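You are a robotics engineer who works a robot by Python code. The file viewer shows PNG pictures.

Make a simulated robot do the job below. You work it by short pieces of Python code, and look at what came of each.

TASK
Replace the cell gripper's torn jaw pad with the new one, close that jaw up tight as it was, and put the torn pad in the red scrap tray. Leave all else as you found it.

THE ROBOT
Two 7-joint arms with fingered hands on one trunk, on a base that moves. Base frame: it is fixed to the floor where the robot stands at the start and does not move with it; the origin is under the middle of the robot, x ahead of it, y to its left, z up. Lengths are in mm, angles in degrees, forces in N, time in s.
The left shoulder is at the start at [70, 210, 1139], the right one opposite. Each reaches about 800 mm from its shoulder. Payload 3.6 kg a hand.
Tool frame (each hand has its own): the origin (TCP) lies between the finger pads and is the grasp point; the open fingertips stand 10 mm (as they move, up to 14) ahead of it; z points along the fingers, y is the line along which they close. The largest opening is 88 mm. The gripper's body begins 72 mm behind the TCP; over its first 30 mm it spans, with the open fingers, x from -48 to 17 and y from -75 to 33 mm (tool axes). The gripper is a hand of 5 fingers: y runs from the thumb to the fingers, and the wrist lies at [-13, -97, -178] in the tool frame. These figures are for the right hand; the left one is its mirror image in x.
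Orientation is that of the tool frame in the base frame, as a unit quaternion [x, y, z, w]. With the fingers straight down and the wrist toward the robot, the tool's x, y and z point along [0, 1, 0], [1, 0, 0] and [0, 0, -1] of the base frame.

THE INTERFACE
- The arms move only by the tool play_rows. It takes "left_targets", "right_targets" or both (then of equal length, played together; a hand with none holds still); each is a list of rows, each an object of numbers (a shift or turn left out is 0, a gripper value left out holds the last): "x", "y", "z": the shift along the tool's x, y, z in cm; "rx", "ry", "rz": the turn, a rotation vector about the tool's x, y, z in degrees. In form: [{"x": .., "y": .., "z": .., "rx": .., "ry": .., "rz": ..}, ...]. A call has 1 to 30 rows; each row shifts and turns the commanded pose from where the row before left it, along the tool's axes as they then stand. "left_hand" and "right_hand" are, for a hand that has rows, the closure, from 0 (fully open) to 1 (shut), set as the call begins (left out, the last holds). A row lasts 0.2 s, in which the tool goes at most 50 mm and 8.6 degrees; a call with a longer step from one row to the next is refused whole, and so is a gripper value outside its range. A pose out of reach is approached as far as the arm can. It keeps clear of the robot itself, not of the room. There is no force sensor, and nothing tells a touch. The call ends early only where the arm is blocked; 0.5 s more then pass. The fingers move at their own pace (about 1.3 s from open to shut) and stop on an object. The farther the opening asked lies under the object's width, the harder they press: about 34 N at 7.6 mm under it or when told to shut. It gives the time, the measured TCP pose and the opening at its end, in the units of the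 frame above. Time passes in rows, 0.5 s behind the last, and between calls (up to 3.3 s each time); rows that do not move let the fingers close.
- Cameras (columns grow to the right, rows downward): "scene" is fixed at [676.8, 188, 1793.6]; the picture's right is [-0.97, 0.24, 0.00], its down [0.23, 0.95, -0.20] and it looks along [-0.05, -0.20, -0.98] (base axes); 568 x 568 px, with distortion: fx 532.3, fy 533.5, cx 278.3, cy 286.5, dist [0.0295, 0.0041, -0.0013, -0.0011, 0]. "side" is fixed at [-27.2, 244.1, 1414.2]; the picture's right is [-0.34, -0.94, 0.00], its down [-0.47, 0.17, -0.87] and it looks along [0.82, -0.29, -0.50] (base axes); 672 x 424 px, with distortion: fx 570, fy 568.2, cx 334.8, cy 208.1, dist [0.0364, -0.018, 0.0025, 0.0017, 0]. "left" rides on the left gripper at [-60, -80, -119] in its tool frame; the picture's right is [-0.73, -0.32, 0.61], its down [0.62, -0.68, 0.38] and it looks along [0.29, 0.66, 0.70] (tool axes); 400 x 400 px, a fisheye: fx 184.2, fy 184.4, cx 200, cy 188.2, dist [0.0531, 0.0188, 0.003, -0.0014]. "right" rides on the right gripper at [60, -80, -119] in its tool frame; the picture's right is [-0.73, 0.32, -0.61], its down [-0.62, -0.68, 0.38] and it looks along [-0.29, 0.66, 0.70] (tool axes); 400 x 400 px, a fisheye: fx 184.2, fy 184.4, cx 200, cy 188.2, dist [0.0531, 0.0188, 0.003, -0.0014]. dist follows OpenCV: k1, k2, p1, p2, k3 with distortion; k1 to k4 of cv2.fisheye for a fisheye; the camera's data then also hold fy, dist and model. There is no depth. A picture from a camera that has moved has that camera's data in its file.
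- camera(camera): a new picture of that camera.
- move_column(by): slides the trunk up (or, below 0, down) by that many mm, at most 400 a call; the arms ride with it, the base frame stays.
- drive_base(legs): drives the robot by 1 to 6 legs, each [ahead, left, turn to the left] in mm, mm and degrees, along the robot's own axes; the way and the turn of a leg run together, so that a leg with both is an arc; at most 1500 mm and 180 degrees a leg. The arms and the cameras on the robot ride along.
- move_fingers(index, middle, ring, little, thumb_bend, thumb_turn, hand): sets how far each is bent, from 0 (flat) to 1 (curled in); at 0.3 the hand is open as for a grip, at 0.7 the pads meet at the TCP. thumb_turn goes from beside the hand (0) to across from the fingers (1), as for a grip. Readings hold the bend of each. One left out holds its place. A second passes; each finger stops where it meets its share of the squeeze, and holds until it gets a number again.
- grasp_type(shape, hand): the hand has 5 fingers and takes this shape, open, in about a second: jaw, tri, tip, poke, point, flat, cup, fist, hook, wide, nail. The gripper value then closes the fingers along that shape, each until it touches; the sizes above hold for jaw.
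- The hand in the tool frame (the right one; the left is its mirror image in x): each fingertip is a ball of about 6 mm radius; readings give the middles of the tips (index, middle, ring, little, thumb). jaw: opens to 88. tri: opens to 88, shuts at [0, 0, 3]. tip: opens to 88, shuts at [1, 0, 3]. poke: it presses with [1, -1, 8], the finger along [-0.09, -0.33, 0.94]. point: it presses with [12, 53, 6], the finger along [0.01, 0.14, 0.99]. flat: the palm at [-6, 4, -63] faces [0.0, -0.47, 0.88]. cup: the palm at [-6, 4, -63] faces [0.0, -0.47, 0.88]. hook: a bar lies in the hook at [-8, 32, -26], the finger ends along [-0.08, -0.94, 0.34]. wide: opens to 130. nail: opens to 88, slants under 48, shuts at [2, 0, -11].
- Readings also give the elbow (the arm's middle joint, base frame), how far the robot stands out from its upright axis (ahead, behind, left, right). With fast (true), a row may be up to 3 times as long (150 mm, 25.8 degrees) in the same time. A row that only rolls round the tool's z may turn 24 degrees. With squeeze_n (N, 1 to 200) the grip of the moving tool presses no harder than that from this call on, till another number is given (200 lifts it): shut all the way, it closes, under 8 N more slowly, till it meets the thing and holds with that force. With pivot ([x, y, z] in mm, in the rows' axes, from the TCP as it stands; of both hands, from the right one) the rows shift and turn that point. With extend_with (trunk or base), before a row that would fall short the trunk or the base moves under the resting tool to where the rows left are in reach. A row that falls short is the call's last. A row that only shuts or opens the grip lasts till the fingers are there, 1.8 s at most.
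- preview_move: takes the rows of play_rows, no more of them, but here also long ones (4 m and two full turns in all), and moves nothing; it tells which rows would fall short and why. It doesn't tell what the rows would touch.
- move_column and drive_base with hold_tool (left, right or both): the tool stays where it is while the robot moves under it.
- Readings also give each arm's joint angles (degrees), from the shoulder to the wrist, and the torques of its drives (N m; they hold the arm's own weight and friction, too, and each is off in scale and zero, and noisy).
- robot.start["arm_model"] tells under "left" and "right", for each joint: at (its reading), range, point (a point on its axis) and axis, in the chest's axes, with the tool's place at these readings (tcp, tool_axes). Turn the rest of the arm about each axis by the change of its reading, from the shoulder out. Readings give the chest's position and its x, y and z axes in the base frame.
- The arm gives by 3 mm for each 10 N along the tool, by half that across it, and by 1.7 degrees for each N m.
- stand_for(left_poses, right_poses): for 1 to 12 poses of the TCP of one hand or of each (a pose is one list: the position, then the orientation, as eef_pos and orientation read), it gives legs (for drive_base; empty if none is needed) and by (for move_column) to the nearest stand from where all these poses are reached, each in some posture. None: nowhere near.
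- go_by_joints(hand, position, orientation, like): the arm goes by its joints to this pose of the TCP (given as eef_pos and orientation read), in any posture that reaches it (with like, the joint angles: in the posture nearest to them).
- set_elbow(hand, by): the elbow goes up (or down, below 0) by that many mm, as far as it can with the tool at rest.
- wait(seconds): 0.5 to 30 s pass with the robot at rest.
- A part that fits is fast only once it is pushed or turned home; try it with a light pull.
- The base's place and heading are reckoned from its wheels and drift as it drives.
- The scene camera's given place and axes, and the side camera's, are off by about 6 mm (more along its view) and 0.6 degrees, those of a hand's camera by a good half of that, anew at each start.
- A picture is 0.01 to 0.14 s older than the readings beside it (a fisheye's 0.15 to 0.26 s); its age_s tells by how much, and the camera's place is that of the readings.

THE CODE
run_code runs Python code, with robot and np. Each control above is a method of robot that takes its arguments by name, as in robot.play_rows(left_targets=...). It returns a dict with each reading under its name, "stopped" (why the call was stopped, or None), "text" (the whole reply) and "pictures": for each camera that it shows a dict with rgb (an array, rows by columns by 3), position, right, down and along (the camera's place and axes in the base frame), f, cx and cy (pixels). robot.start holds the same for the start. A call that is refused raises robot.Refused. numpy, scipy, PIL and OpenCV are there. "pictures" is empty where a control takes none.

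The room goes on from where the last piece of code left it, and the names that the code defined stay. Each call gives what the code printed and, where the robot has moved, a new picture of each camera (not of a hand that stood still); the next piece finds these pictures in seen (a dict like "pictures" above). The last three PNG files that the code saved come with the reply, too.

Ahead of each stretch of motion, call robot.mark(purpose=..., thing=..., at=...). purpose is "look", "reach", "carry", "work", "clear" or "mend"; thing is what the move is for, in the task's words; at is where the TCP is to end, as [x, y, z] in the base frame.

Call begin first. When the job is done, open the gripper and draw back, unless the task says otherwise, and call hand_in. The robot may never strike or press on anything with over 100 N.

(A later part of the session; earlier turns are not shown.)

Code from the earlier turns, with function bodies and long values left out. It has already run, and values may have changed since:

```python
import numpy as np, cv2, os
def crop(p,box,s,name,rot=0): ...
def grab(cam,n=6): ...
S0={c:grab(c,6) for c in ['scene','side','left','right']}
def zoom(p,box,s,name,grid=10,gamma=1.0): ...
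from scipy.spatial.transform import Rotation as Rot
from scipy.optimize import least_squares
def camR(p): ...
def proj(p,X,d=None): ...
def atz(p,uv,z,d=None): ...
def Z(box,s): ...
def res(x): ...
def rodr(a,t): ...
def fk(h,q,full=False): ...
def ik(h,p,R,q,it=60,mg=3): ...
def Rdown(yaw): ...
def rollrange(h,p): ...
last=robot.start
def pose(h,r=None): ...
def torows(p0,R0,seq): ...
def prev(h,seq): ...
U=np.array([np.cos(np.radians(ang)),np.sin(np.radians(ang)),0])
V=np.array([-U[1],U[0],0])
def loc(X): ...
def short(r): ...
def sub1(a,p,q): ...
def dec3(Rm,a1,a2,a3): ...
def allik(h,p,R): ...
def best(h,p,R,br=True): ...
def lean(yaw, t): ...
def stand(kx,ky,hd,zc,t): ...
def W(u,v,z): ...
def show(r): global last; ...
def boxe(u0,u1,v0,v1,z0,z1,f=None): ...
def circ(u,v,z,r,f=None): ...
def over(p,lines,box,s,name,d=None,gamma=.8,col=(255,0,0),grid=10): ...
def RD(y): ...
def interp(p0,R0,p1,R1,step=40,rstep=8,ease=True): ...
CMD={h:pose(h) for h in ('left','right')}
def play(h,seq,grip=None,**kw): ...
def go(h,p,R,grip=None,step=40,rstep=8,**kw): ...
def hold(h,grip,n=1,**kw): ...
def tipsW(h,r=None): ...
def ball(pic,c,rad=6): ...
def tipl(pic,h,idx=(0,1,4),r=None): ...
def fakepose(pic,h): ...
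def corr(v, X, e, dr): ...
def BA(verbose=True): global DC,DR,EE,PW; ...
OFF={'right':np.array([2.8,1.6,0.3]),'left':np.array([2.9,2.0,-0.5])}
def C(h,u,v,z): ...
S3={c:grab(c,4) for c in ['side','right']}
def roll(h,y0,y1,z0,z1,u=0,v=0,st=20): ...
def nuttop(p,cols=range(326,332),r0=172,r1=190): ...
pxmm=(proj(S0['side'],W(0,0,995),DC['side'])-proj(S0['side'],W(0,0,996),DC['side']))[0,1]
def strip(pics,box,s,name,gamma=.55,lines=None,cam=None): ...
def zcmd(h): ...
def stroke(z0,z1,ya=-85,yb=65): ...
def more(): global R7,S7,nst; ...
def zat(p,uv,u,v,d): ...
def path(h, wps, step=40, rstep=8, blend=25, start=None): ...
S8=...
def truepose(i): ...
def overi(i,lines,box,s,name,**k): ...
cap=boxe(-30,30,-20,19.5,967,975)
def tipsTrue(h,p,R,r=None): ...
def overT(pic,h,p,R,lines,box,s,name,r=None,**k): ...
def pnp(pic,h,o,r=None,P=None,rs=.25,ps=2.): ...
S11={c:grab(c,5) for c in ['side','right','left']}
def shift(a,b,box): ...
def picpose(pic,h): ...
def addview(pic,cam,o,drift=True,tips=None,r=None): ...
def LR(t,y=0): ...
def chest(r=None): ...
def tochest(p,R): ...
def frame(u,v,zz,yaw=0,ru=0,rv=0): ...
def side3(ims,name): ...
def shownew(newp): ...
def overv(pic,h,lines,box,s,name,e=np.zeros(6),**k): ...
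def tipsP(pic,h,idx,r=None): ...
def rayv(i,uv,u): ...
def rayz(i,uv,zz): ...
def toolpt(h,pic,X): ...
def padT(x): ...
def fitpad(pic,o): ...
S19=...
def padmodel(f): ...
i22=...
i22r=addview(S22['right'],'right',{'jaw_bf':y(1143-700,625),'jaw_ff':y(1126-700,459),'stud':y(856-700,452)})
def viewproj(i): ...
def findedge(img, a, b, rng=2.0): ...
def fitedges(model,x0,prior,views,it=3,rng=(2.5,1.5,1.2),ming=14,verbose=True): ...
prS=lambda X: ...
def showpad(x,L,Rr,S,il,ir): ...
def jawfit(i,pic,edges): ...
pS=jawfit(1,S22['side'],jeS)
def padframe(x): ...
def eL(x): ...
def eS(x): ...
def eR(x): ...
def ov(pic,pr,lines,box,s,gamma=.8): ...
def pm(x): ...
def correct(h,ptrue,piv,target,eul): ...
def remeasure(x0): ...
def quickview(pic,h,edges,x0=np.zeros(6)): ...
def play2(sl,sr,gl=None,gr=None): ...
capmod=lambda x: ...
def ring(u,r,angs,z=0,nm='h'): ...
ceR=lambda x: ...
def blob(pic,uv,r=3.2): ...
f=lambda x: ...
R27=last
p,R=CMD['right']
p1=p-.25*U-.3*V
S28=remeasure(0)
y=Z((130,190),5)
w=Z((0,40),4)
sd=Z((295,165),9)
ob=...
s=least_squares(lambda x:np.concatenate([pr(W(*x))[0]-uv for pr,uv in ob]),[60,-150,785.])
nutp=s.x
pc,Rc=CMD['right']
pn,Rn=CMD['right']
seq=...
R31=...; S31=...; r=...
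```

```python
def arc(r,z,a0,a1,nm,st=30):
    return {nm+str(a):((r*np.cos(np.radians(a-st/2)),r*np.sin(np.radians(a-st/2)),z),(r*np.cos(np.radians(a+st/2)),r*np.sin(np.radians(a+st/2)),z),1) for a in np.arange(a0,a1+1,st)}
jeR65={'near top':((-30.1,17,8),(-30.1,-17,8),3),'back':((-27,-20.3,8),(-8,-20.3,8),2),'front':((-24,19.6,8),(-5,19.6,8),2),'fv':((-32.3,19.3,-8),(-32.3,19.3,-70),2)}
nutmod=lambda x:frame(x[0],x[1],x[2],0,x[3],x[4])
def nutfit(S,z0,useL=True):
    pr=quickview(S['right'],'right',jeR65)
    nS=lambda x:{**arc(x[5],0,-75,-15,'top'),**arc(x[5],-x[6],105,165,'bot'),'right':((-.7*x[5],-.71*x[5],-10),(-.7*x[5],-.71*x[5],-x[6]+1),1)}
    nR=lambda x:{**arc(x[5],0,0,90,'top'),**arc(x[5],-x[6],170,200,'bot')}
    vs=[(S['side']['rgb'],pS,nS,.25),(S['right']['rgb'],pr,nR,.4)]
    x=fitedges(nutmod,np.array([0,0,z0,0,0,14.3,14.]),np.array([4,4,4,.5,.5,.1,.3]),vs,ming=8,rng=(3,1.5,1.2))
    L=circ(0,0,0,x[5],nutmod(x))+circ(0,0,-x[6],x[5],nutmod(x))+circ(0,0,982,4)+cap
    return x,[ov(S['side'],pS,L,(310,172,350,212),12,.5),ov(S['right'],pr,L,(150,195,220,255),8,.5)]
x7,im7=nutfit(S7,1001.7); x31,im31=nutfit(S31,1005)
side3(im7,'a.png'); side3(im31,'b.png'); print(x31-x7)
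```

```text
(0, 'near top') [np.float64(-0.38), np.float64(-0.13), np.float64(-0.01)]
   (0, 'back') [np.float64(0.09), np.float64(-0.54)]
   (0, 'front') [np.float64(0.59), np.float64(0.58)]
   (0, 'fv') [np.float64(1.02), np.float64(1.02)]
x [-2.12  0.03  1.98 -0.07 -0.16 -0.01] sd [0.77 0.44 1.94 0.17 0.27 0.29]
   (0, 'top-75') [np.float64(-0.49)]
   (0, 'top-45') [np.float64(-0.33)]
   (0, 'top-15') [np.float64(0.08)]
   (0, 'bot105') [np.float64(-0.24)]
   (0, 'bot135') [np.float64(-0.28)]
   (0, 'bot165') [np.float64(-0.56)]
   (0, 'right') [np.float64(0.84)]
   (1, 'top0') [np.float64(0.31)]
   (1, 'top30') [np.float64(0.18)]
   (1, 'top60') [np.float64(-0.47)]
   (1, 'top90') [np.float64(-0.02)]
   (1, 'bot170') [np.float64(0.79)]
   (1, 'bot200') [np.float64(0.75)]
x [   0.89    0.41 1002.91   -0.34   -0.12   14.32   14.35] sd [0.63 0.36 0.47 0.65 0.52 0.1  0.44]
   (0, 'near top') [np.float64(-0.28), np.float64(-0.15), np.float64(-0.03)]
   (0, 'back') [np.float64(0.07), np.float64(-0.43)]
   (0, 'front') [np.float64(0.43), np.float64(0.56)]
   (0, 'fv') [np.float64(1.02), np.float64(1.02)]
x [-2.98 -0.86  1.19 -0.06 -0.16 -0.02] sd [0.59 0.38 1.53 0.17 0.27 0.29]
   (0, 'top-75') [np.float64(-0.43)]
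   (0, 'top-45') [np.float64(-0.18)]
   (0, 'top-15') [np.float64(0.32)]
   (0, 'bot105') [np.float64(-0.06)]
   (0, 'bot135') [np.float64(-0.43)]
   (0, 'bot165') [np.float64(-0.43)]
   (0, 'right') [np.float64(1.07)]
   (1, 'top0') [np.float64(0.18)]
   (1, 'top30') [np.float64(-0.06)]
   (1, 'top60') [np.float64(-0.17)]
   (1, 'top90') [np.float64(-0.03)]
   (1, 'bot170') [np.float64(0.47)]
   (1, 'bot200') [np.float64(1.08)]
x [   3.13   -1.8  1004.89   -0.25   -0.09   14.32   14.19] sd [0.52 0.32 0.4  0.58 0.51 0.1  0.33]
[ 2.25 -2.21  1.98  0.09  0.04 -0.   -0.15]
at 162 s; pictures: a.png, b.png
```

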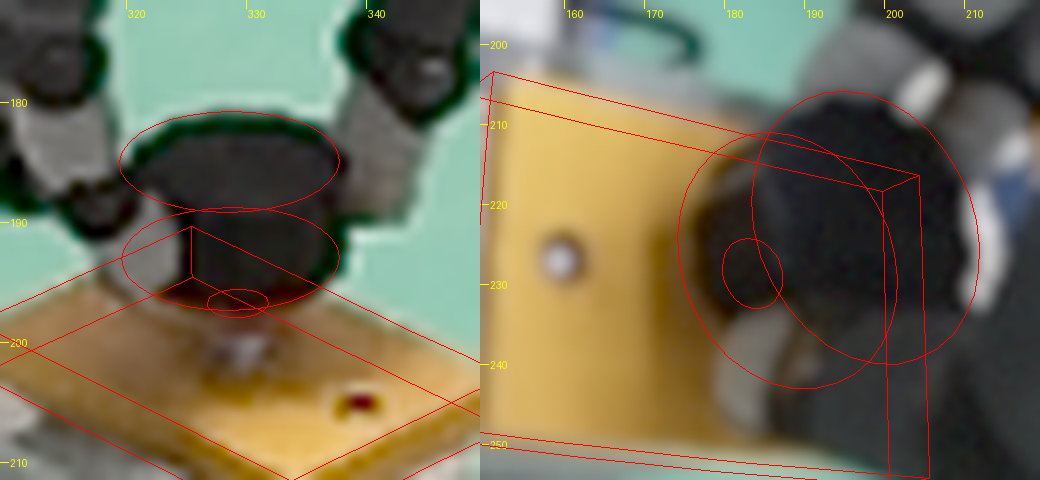

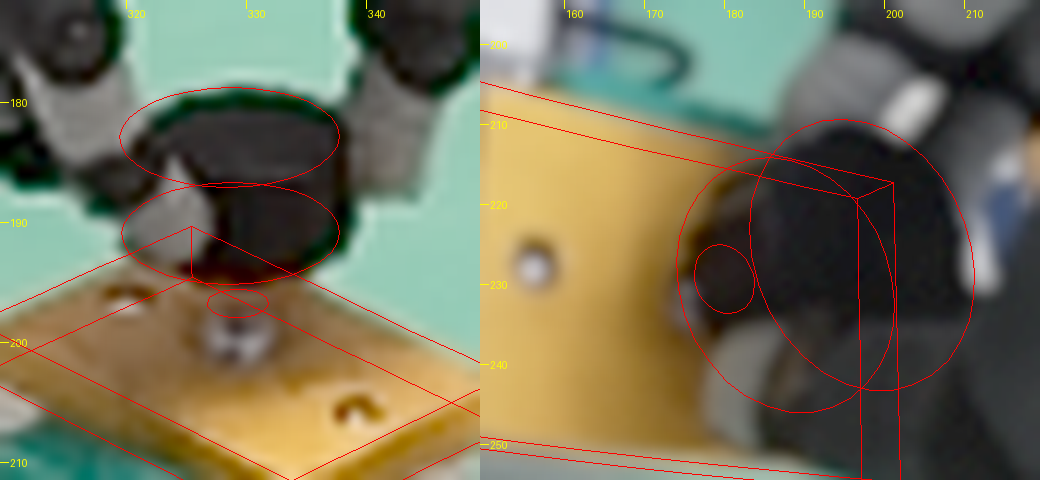

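```python
def edge1(pic,a,b,rng=2.5): return findedge(pic['rgb'],np.array(a,float),np.array(b,float),rng)[0]
m7=dict(sx=edge1(S7['side'],(338.3,190.5),(338.3,193))[0],sy=nuttop(S7['side'],r0=173))
m31=dict(sx=edge1(S31['side'],(339,188.5),(339,191))[0],sy=nuttop(S31['side'],cols=range(327,333),r0=172))
print('S0',edge1(S0['side'],(338.3,193),(338.3,196))[0],m7,m31)
hs,cc=shift(S7['right'],S31['right'],(152,219,168,235)); print('hole',hs,cc)
e7=[edge1(S7['right'],(193,207),(198,207))[1],edge1(S7['right'],(209.5,219),(210,224))[0],edge1(S7['right'],(176.5,222),(176.5,226))[0]]
e31=[edge1(S31['right'],(193,210.5),(198,210.5))[1],edge1(S31['right'],(209.3,222),(209.8,227))[0],edge1(S31['right'],(176,225),(176,228))[0]]
print(e7,e31)
pr7=quickview(S7['right'],'right',jeR65)
def J(pr,X): return np.array([(pr(X+d)-pr(X-d))[0]/2 for d in (U,V,np.array([0,0,1.]))]).T
Js=J(pS,W(0,0,1001.7)); Jn=J(pr7,W(0,0,1001.7)); Jh=J(pr7,W(-22,0,975)); print(Js,Jn,Jh)
def f(x):
    d,h=x[:3],x[3:]
    return np.r_[(Js@d-[m31['sx']-m7['sx'],m31['sy']-m7['sy']])/.15,(Jn@(d-h)-[((e31[1]-e7[1])+(e31[2]-e7[2]))/2,e31[0]-e7[0]])/.4,(Jh@(-h)-hs)/.35,(h[2]-4.3)/.5]
s=least_squares(f,np.zeros(6)); print(s.x,np.sqrt(np.diag(np.linalg.inv(s.jac.T@s.jac))),s.fun)
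```

```text
S0 338.55 {'sx': np.float64(338.55), 'sy': np.float64(180.7839139764662)} {'sx': np.float64(339.375), 'sy': np.float64(178.8296125384944)}
hole [-3.39  0.91] 0.9437948065248919
[np.float64(206.25), np.float64(210.74503719020998), np.float64(176.0)] [np.float64(209.75), np.float64(210.42065754143374), np.float64(175.0)]
   (0, 'near top') [np.float64(-0.38), np.float64(-0.13), np.float64(-0.01)]
   (0, 'back') [np.float64(0.09), np.float64(-0.54)]
   (0, 'front') [np.float64(0.59), np.float64(0.58)]
   (0, 'fv') [np.float64(1.02), np.float64(1.02)]
x [-2.12  0.03  1.98 -0.07 -0.16 -0.01] sd [0.77 0.44 1.94 0.17 0.27 0.29]
[[-0.44 -0.46 -0.01]
 [-0.21  0.21 -0.57]] [[ 1.   -0.02  0.73]
 [ 0.2  -1.18 -0.3 ]] [[ 1.05  0.07  0.49]
 [ 0.2  -1.11 -0.26]]
[ 1.1  -2.66  2.26  1.   -0.04  4.07] [0.4  0.34 0.35 0.38 0.35 0.49] [-0.67 -0.68 -1.25  0.4   1.03 -0.29 -0.47]
at 162 s; pictures: none, as the robot has not moved
```

```python
p,R=CMD['right']; p1=p-.9*U+2.6*V
r=play('right',[(p1-[0,0,d],R) for d in (0,.8,2.2,3.8,5.3)]); print(r['right_joint torques'],R31['right_joint torques'])
S32=remeasure(0); R32=last
def nutstate(S):
    y=nuttop(S['side'],r0=172); return (184.57-y)/pxmm, edge1(S['side'],(338.5,y+10),(338.5,y+12.3))[0]
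print(nutstate(S32),nutstate(S7))
strip([S7['side'],S32['side']],(305,165,355,215),15,'b.png',gamma=.5)
strip([S7['right'],S31['right'],S32['right']],(150,185,220,255),7,'a.png',gamma=.5)
```

```text
stopped None t 162.9
left loc [  23.16  250.37 1127.4 ] yaw -10.1 z [-0.016, -0.085] w 59.1 q [144.7, 59.8, -146.5, 121.7, 82.3, -42.3, 51.9]
right loc [  2.03   4.2  999.6 ] yaw 65.0 z [0.01, 0.002] w 14.6 q [101.8, 31.4, -119.8, 110.0, -103.0, 28.6, -158.4]
 err [0.03 0.4  2.9 ] [ 0.34 -0.46 -0.03] tips [[6.0, 12.6, 3.2], [-7.9, 15.5, 2.9], [-21.5, -4.4, -54.4], [-31.0, -4.6, -59.2], [-0.7, -18.8, 2.2]] bend [0.64, 0.62, 1.0, 1.0, 0.6, 1.0]
[7.87, -0.85, 2.5, 0.46, 0.07, 0.23, 0.0] [10.28, -0.68, 4.44, 0.17, 0.03, -0.33, 0.04]
(np.float64(7.252936094346363), np.float64(337.625)) (np.float64(6.712858233109038), np.float64(338.5))
at 163 s; pictures: scene, right, side, b.png, a.png
```

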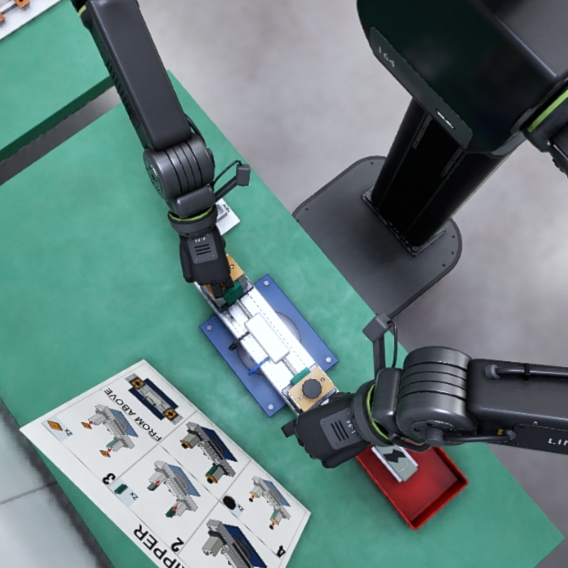

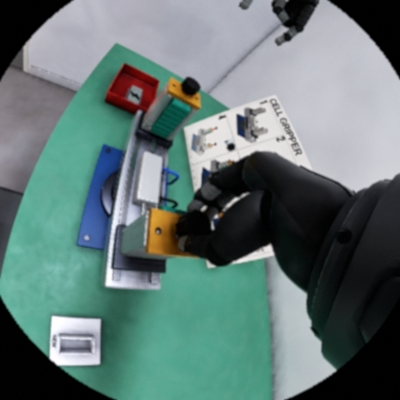

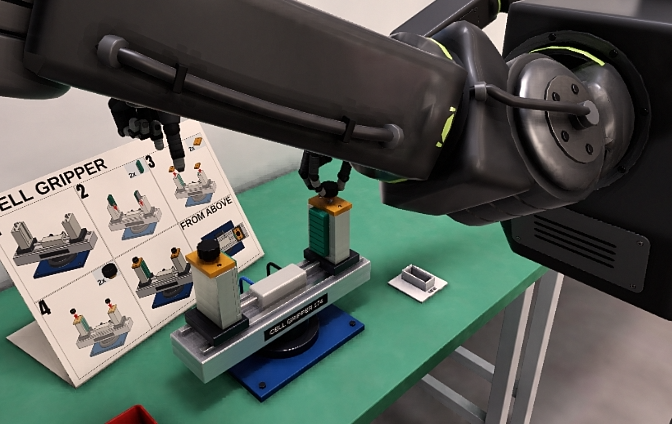

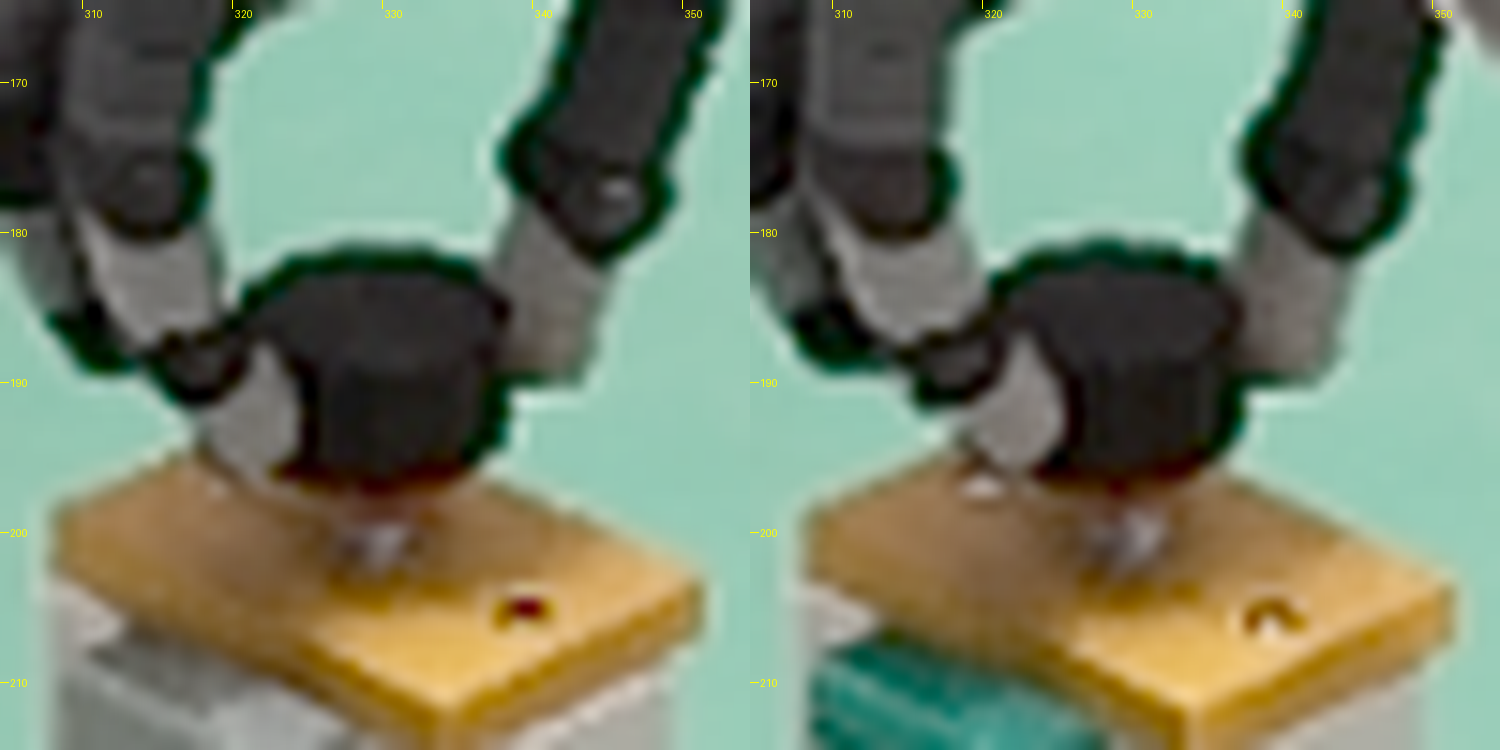

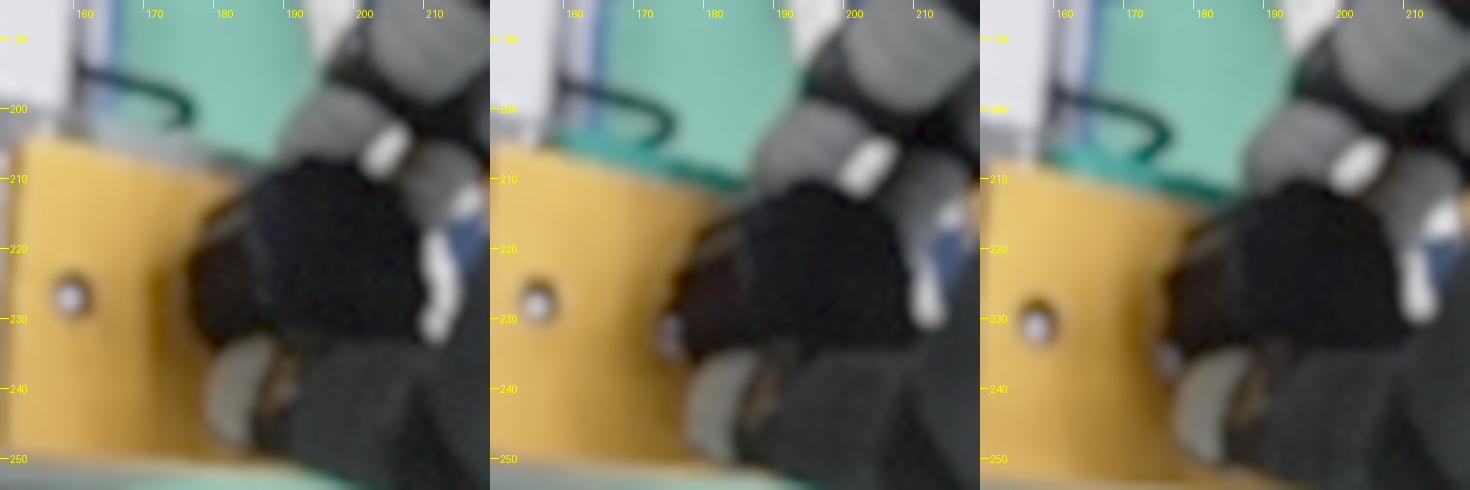

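```python
def nutoff(S,hz,guess):
    y=nuttop(S['side'],r0=172); sx=edge1(S['side'],(338.3,y+9.7),(338.3,y+12.2))[0]
    f=lambda p:cv2.cvtColor(p['rgb'],cv2.COLOR_RGB2GRAY).astype(np.float32)
    box=(152,219,168,235); M=np.float32([[1,0,box[0]+guess[0]],[0,1,box[1]+guess[1]]])
    cc,M=cv2.findTransformECC(f(S7['right'])[box[1]:box[3],box[0]:box[2]],f(S['right']),M,cv2.MOTION_TRANSLATION,(3,100,1e-5),None,1); hs=M[:,2]-box[:2]
    e=[edge1(S['right'],(193,210),(198,210))[1],edge1(S['right'],(209.8,222),(210.3,227))[0],edge1(S['right'],(176.5,224),(176.5,228))[0]]
    def g(x):
        d,h=x[:3],x[3:]
        return np.r_[(Js@d-[sx-m7['sx'],y-m7['sy']])/.15,(Jn@(d-h)-[((e[1]-e7[1])+(e[2]-e7[2]))/2,e[0]-e7[0]])/.4,(Jh@(-h)-hs)/.35,(h[2]-hz)/.6]
    s=least_squares(g,np.zeros(6)); print('sx',sx,'y',y,'hole',hs,'e',np.round(e,2),'\n nut',s.x[:3],'hand',s.x[3:],'res',s.fun); return s.x
nutoff(S32,1.5,(-2,4)); nutoff(S31,4.3,(-3,1))
strip([S31['left'],S32['left']],(355,115,395,160),18,'a.png',gamma=.5)
a=S7['side']['rgb'].astype(float); b=S32['side']['rgb'].astype(float)
print(a[189:196,334:342,1]); print(b[189:196,334:342,1]); print(S0['side']['rgb'][192:198,334:342,1])
```

```text
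sx 337.55 y 180.47930732888867 hole [-2.16  3.67] e [209.5  210.55 175.38] 
 nut [1.49 0.75 0.28] hand [1.14 3.15 1.47] res [-0.07 -0.07 -0.12  0.04  0.1  -0.03 -0.06]
sx 339.425 y 178.91662642738325 hole [-3.38  0.91] e [209.75 210.42 175.  ] 
 nut [ 1.03 -2.68  2.14] hand [ 1.01 -0.01  3.92] res [-0.75 -0.76 -1.4   0.45  1.15 -0.33 -0.63]
[[  5.   4.   5.   2.   7.  12.  19.  32.]
 [  3.   4.   6.   3.   4.  17.  24.  46.]
 [  3.   5.   5.   3.  12. 138. 179. 176.]
 [  4.   4.   5.   2.   9. 122. 170. 164.]
 [  3.   5.   5.   2.  29. 167. 165. 161.]
 [  3.   4.   4.   4.  42. 172. 161. 161.]
 [  2.   1.   2.  59. 133. 165. 159. 159.]]
[[  2.   5.   3.   6.  11.  18.  32.  40.]
 [  3.   6.   3.   3.  14.  21.  37.  60.]
 [  3.   6.   2.  10. 124. 180. 176. 174.]
 [  3.   6.   1.   9. 124. 173. 166. 165.]
 [  3.   6.   1.  26. 156. 170. 164. 164.]
 [  3.   4.   5.  75. 168. 165. 163. 164.]
 [  0.   2.  43. 147. 169. 162. 163. 162.]]
[[ 44  51  29   8  13 159 167 164]
 [  5   4   6   7  14 160 167 165]
 [  6   6   8   7  14 158 167 164]
 [  6   6   9   7  13 158 166 164]
 [  7   5   9   6  11 155 162 160]
 [  5   5   6   1   8 164 164 154]]
at 163 s; pictures: a.png
```

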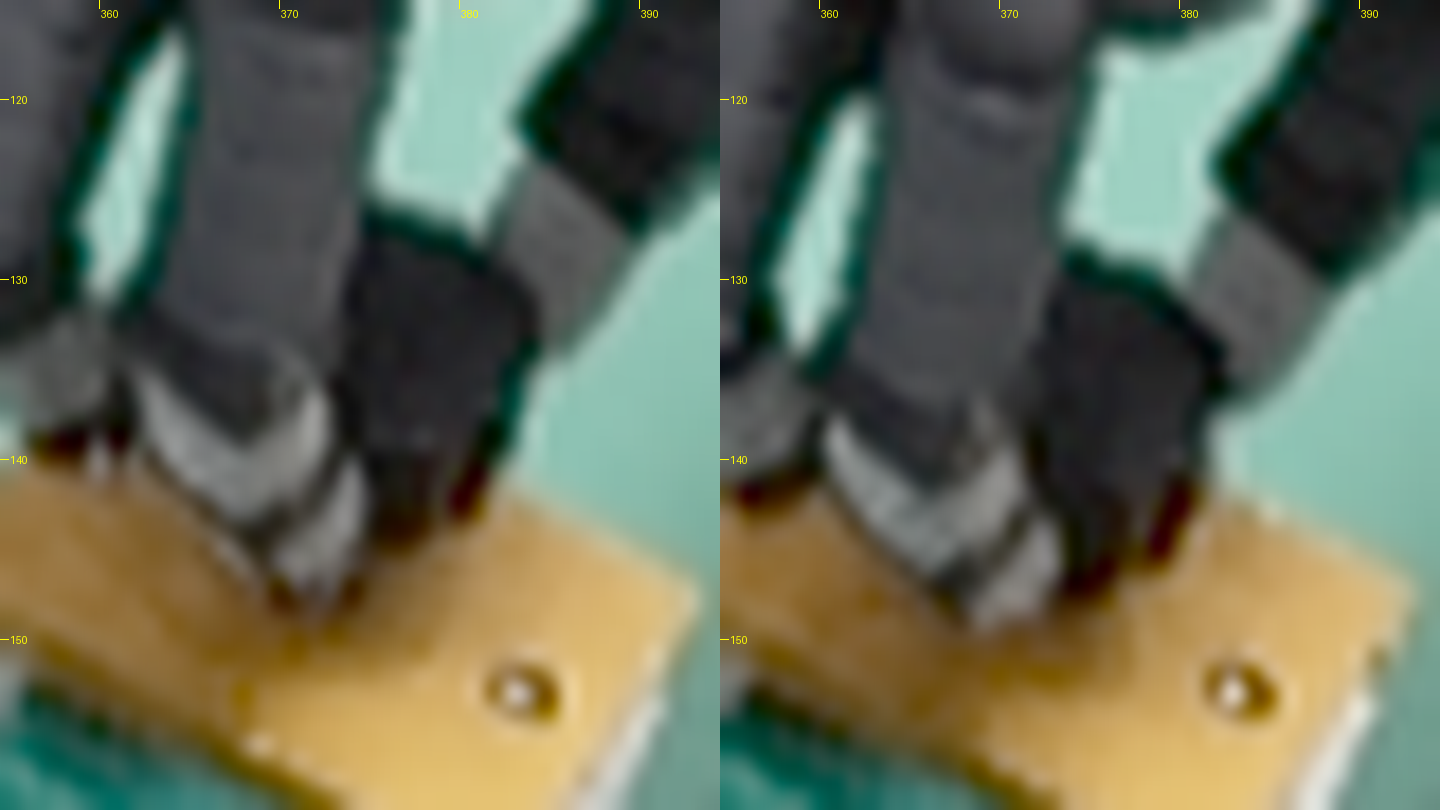

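```python
p,R=CMD['right']; dlt=-.9*U-.45*V
r=play('right',[(p+[0,0,2.2]+.3*dlt,R),(p+[0,0,3.2]+dlt,R),(p+[0,0,2.4]+dlt,R),(p+[0,0,1.2]+dlt,R),(p+[0,0,.2]+dlt,R)]); print(r['right_joint torques'])
S33=remeasure(0); R33=last
print(nutstate(S33)); x33=nutoff(S33,-.5,(0,2))
strip([S7['side'],S33['side']],(305,165,355,215),15,'b.png',gamma=.5)
```

```text
stopped None t 164.1
left loc [  23.84  249.95 1127.2 ] yaw -10.1 z [-0.017, -0.083] w 59.1 q [144.8, 59.8, -146.5, 121.8, 82.3, -42.4, 52.0]
right loc [  2.12   2.73 997.2 ] yaw 65.0 z [0.007, 0.001] w 15.0 q [101.6, 31.5, -119.9, 110.1, -103.3, 28.5, -158.3]
 err [ 1.02 -0.62  0.3 ] [ 0.23 -0.34 -0.03] tips [[6.0, 12.6, 3.2], [-10.1, 14.0, 2.5], [-21.5, -4.4, -54.4], [-31.0, -4.6, -59.2], [0.9, -19.4, 3.2]] bend [0.64, 0.63, 1.0, 1.0, 0.58, 1.0]
[9.95, -1.68, 4.68, 0.49, 0.11, -0.59, 0.03]
(np.float64(5.805645479006191), np.float64(339.25))
sx 339.175 y 181.29558656203332 hole [-0.53  2.42] e [209.88 210.8  175.25] 
 nut [-0.27 -0.9  -0.98] hand [ 0.43  2.35 -0.78] res [-0.56 -0.57 -1.05  0.34  0.86 -0.24 -0.47]
at 164 s; pictures: scene, side, b.png
```

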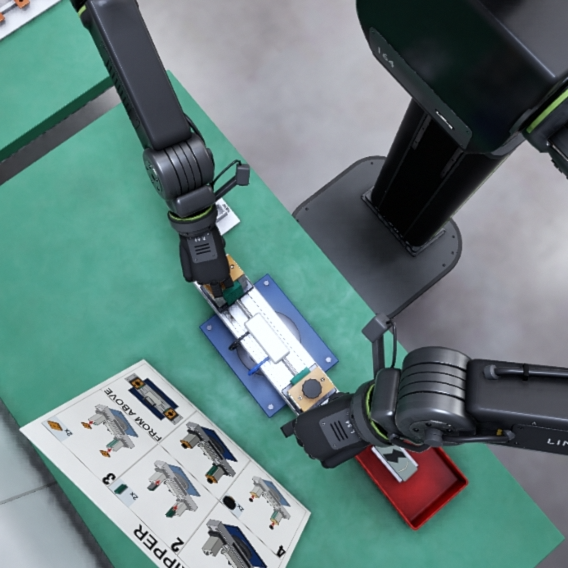

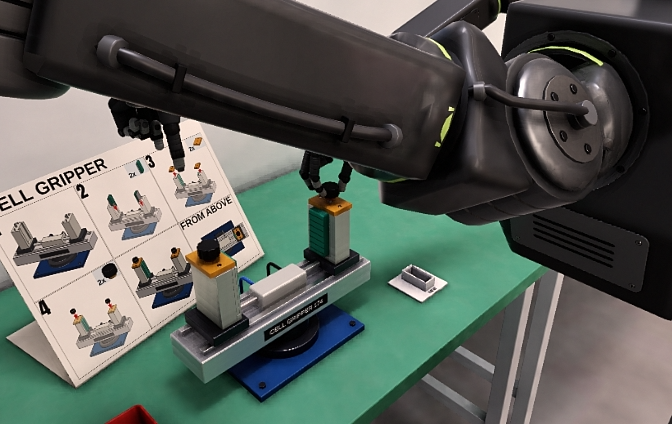

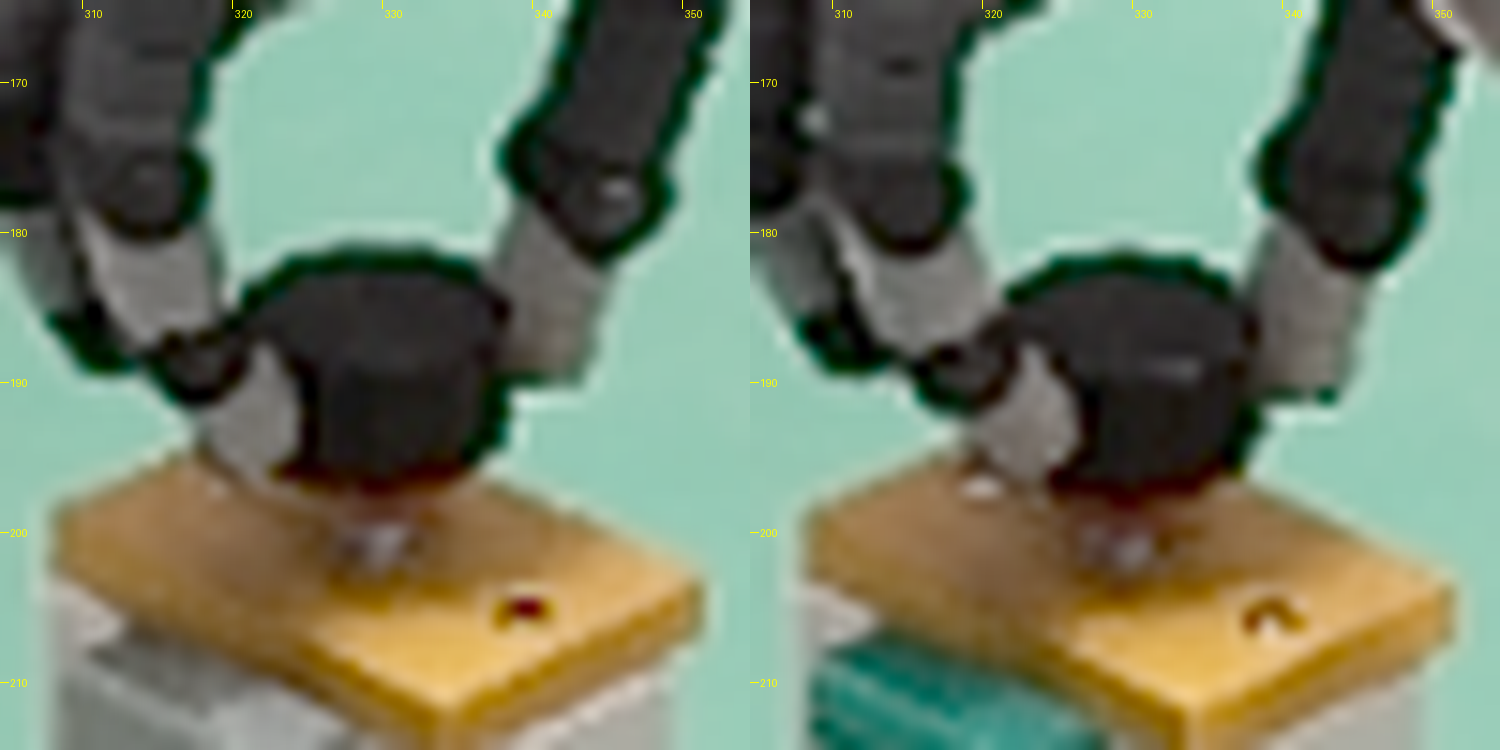

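```python
S33={c:grab(c,14) for c in ['side','left','right']}
def dark(p,lo=0,hi=60):
    g=p['rgb'].astype(float); return {'rgb':(255*np.clip((g-lo)/(hi-lo),0,1)**.7).astype(np.uint8)}
strip([dark(S7['side']),dark(S31['side']),dark(S33['side'])],(316,174,344,204),19,'a.png',gamma=1)
strip([dark(S7['right']),dark(S31['right']),dark(S33['right'])],(170,200,218,242),11,'b.png',gamma=1)
strip([dark(S31['left'],0,90),dark(S32['left'],0,90),dark(S33['left'],0,90)],(364,122,390,152),20,'c.png',gamma=1)
```

```text
at 164 s; pictures: a.png, b.png, c.png
```

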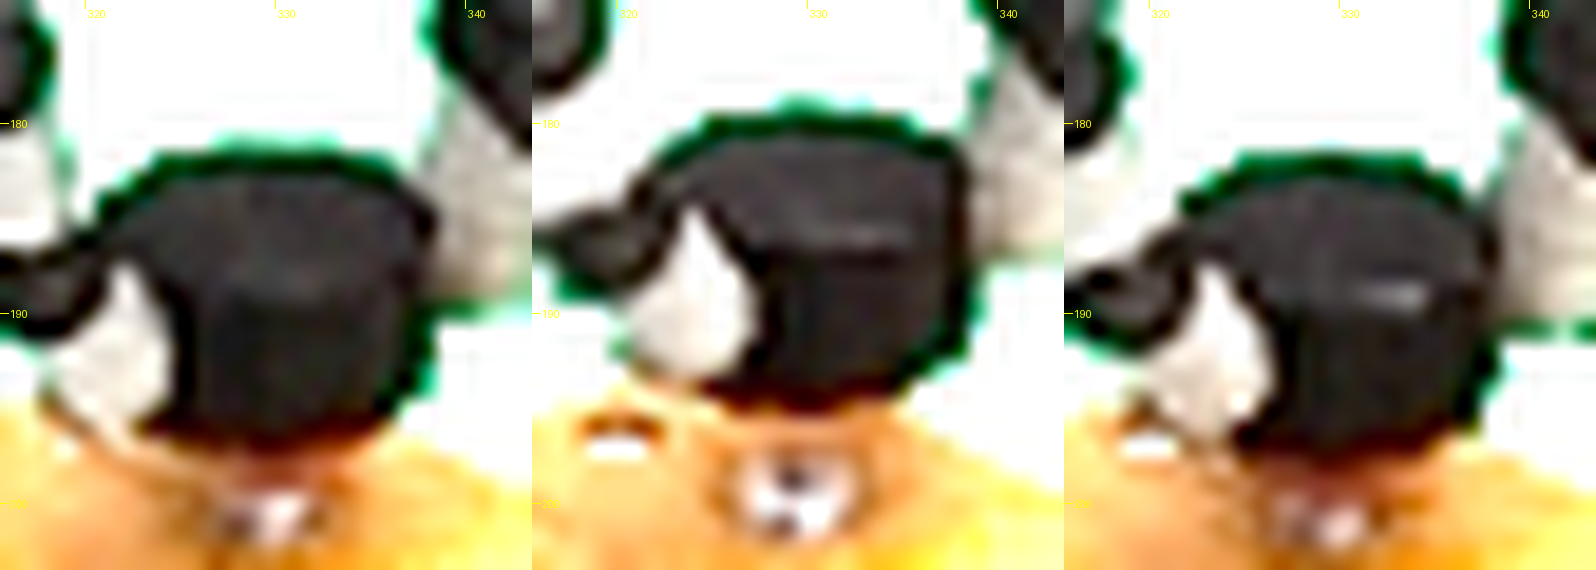

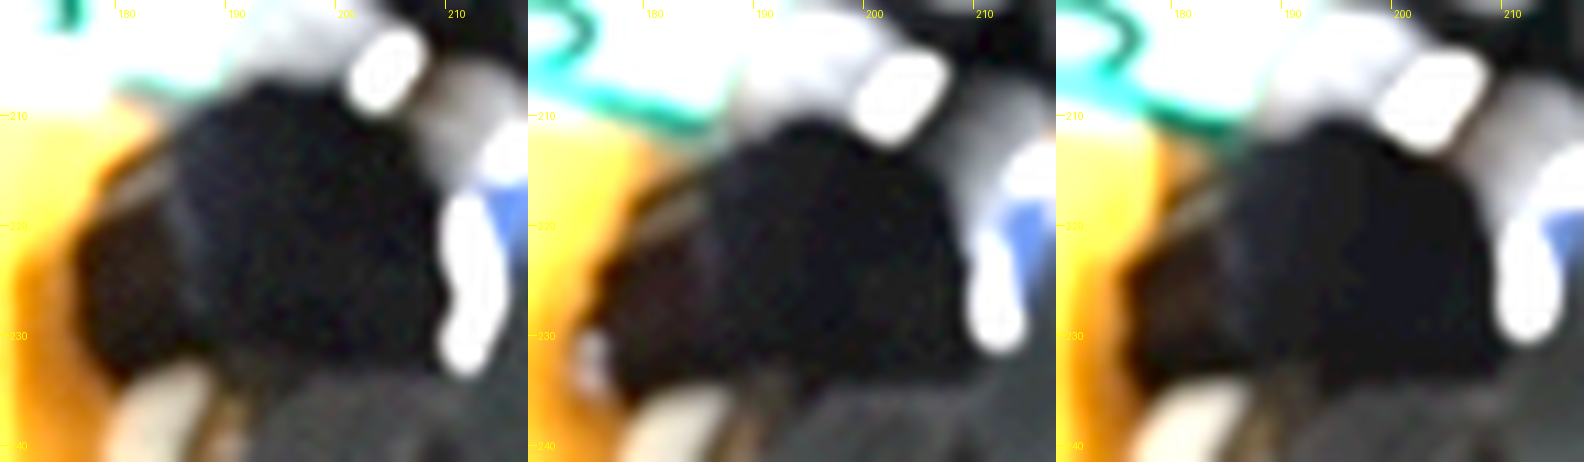

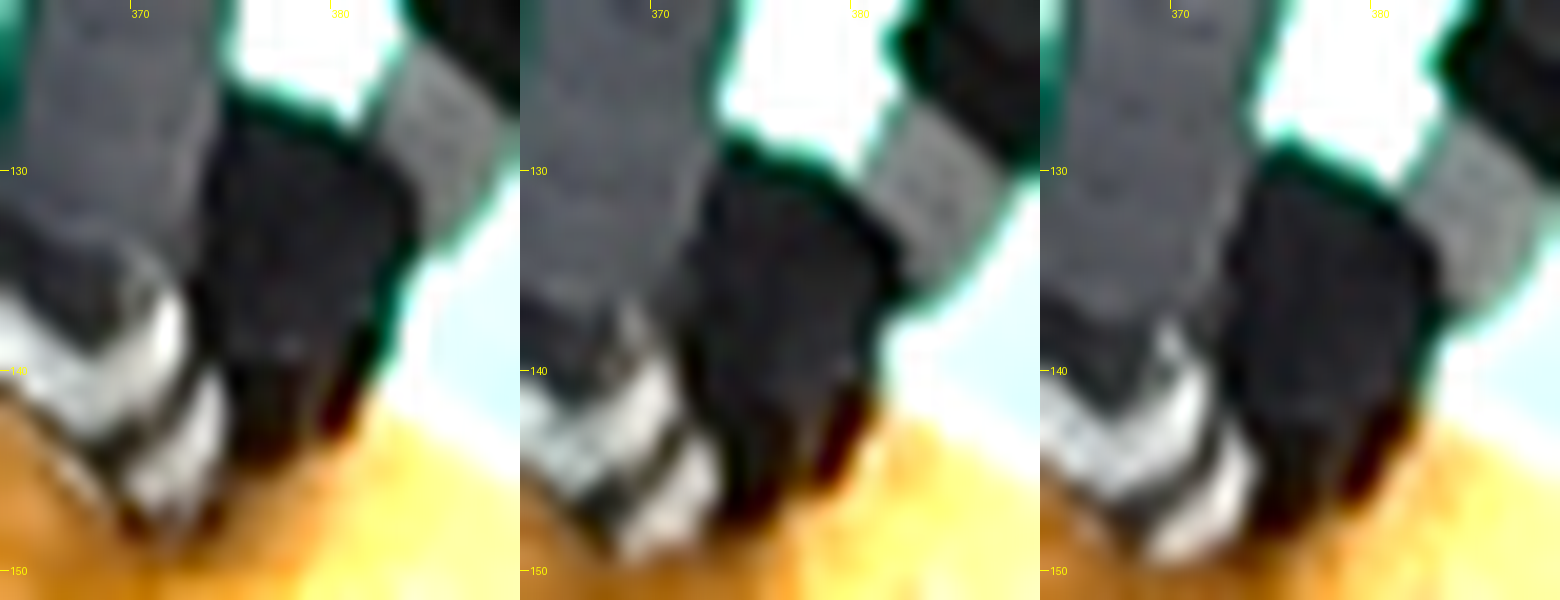

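```python
p,R=CMD['right']; axp=p-.3*U-2.2*V; print(loc(axp))
seq=[(p-[0,0,.8],R)]
for a in (8,20,35,50,65,80,95,110,125,140,150):
    Rz=Rot.from_euler('z',-a,degrees=True).as_matrix(); seq.append((axp+Rz@(p-axp)-[0,0,1.3+.9*a/150],Rz@R))
print(short(prev('right',seq)))
robot.mark(purpose='work',thing='thumb nut: screw on',at=seq[-1][0].tolist())
r=play('right',seq); print(r['right_joint torques'])
S34=remeasure(0); R34=last
strip([S3['side'],S34['side']],(305,165,355,215),15,'b.png',gamma=.5)
strip([S3['right'],S34['right']],(150,185,230,265),9,'a.png',gamma=.5)
```

```text
[  0.8    1.15 996.9 ]
every row is in reach
stopped None t 167.1
left loc [  24.96  251.41 1128.3 ] yaw -10.1 z [-0.017, -0.083] w 59.1 q [145.1, 59.8, -146.4, 121.9, 82.5, -42.6, 52.0]
right loc [  4.53   0.3  995.5 ] yaw -85.0 z [0.004, -0.003] w 15.4 q [114.6, -13.4, -137.4, 83.5, -63.9, 81.2, -18.3]
 err [2.89 1.21 0.8 ] [-0.05 -0.25 -0.03] tips [[6.1, 12.9, 3.0], [-8.2, 14.8, 3.1], [-21.5, -4.4, -54.4], [-31.0, -4.6, -59.2], [-0.3, -18.9, 1.9]] bend [0.63, 0.63, 1.0, 1.0, 0.6, 1.0]
[7.29, -0.3, 2.6, 0.83, 1.46, 0.3, -0.27]
at 167 s; pictures: scene, right, side, b.png, a.png
```

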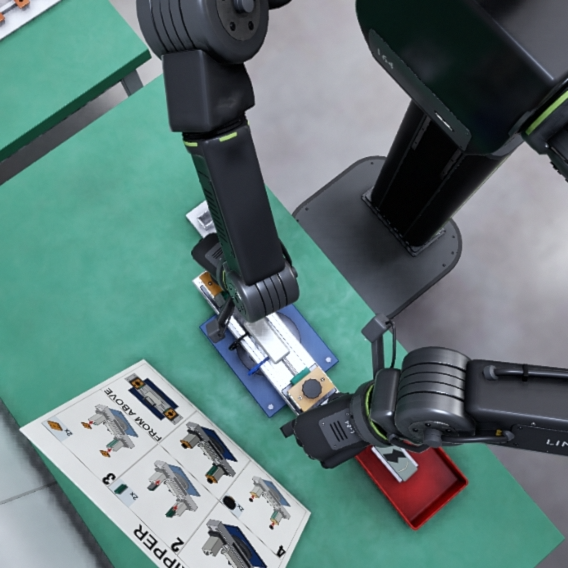

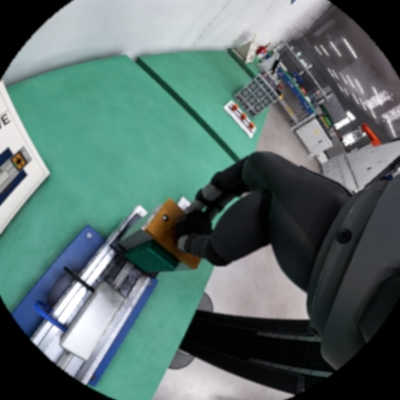

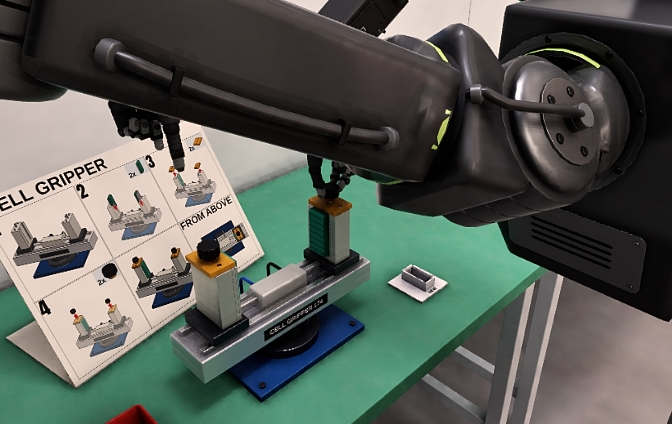

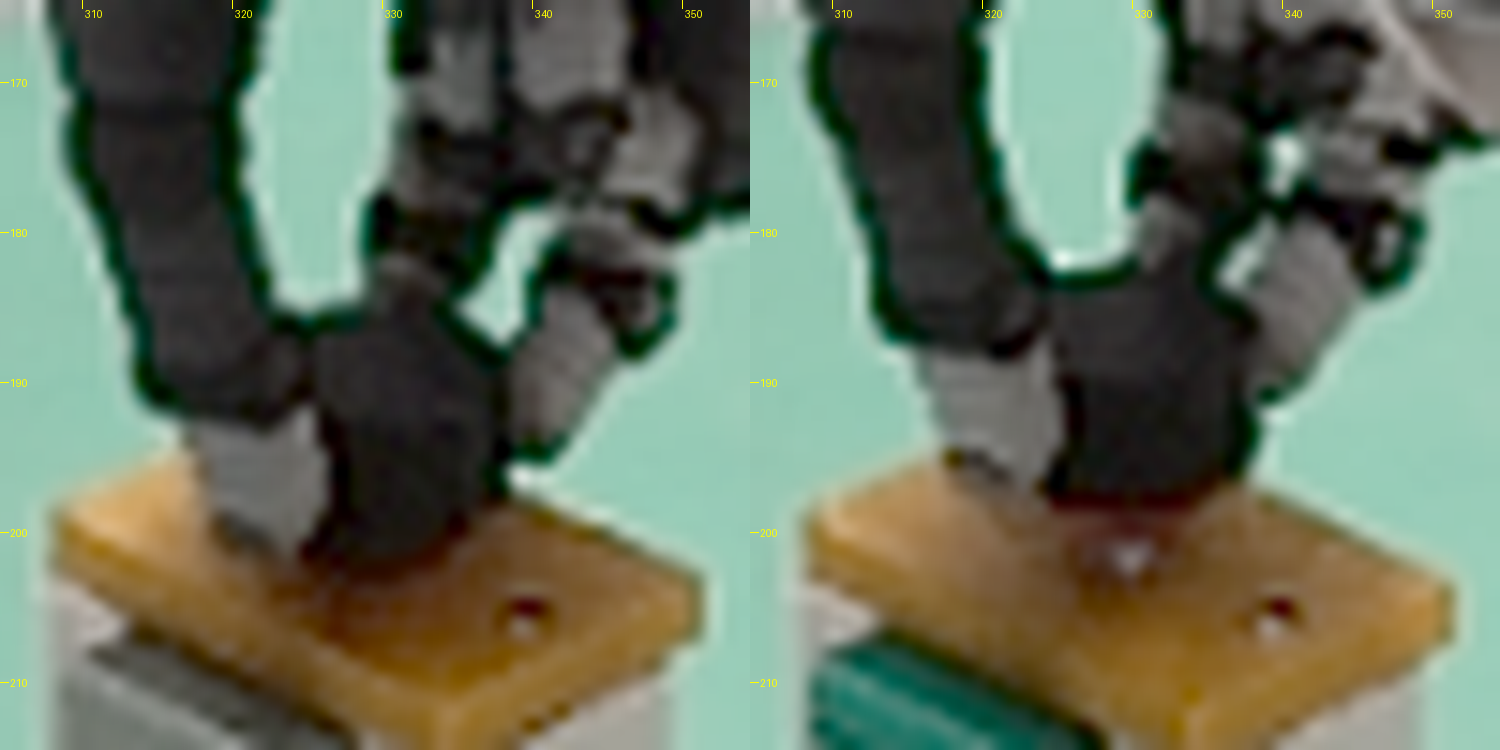

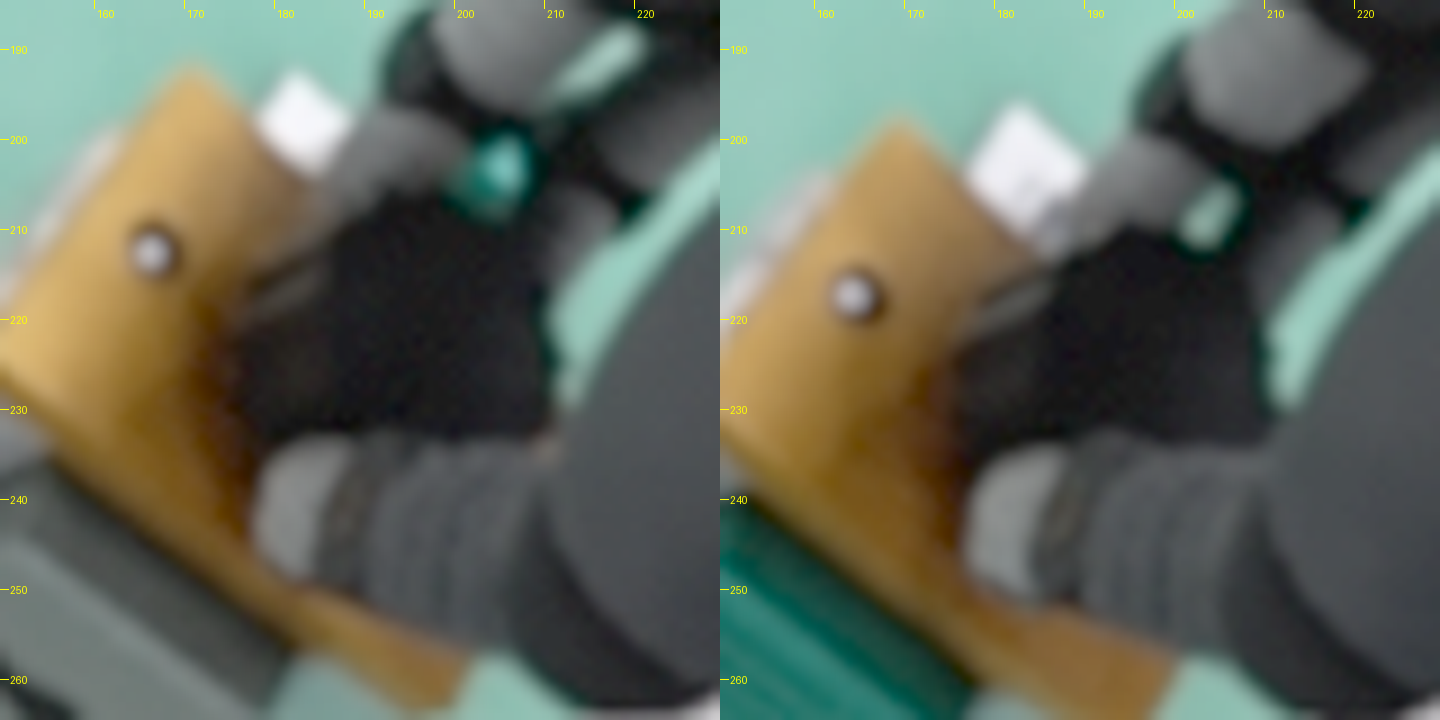

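```python
def nutrise(S,cols=(325,326,327)): return (nuttop(S0['side'],cols=cols,r0=176)-nuttop(S['side'],cols=cols,r0=174))/pxmm
print('before',nutrise(S34),nutrise(S3))
p,R=CMD['right']
r=play('right',[(p+.8*U+[0,0,1.8],R),(p+1.5*U+.3*V+[0,0,3.8],R)]); print(r['right_joint torques'])
S35=remeasure(0); R35=last; print('pulled',nutrise(S35))
strip([S34['side'],S35['side']],(305,165,355,215),15,'b.png',gamma=.5)
```

```text
before 4.110291482693527 -0.06387762855782007
stopped None t 167.9
left loc [  24.9   251.77 1128.4 ] yaw -10.1 z [-0.018, -0.086] w 59.1 q [145.0, 59.9, -146.5, 121.9, 82.3, -42.5, 52.1]
right loc [  4.93   0.45 996.  ] yaw -85.0 z [0.002, -0.0] w 15.3 q [114.9, -14.0, -138.2, 83.3, -63.0, 80.6, -18.8]
 err [ 1.79  1.05 -2.5 ] [ 0.03 -0.11 -0.03] tips [[6.1, 12.9, 3.0], [-8.2, 14.8, 3.1], [-21.5, -4.4, -54.4], [-31.0, -4.6, -59.2], [-0.3, -18.9, 1.9]] bend [0.63, 0.63, 1.0, 1.0, 0.6, 1.0]
[11.02, 1.21, 3.23, -2.1, 0.79, 0.48, -0.24]
pulled 4.109773164239791
at 168 s; pictures: scene, side, b.png
```

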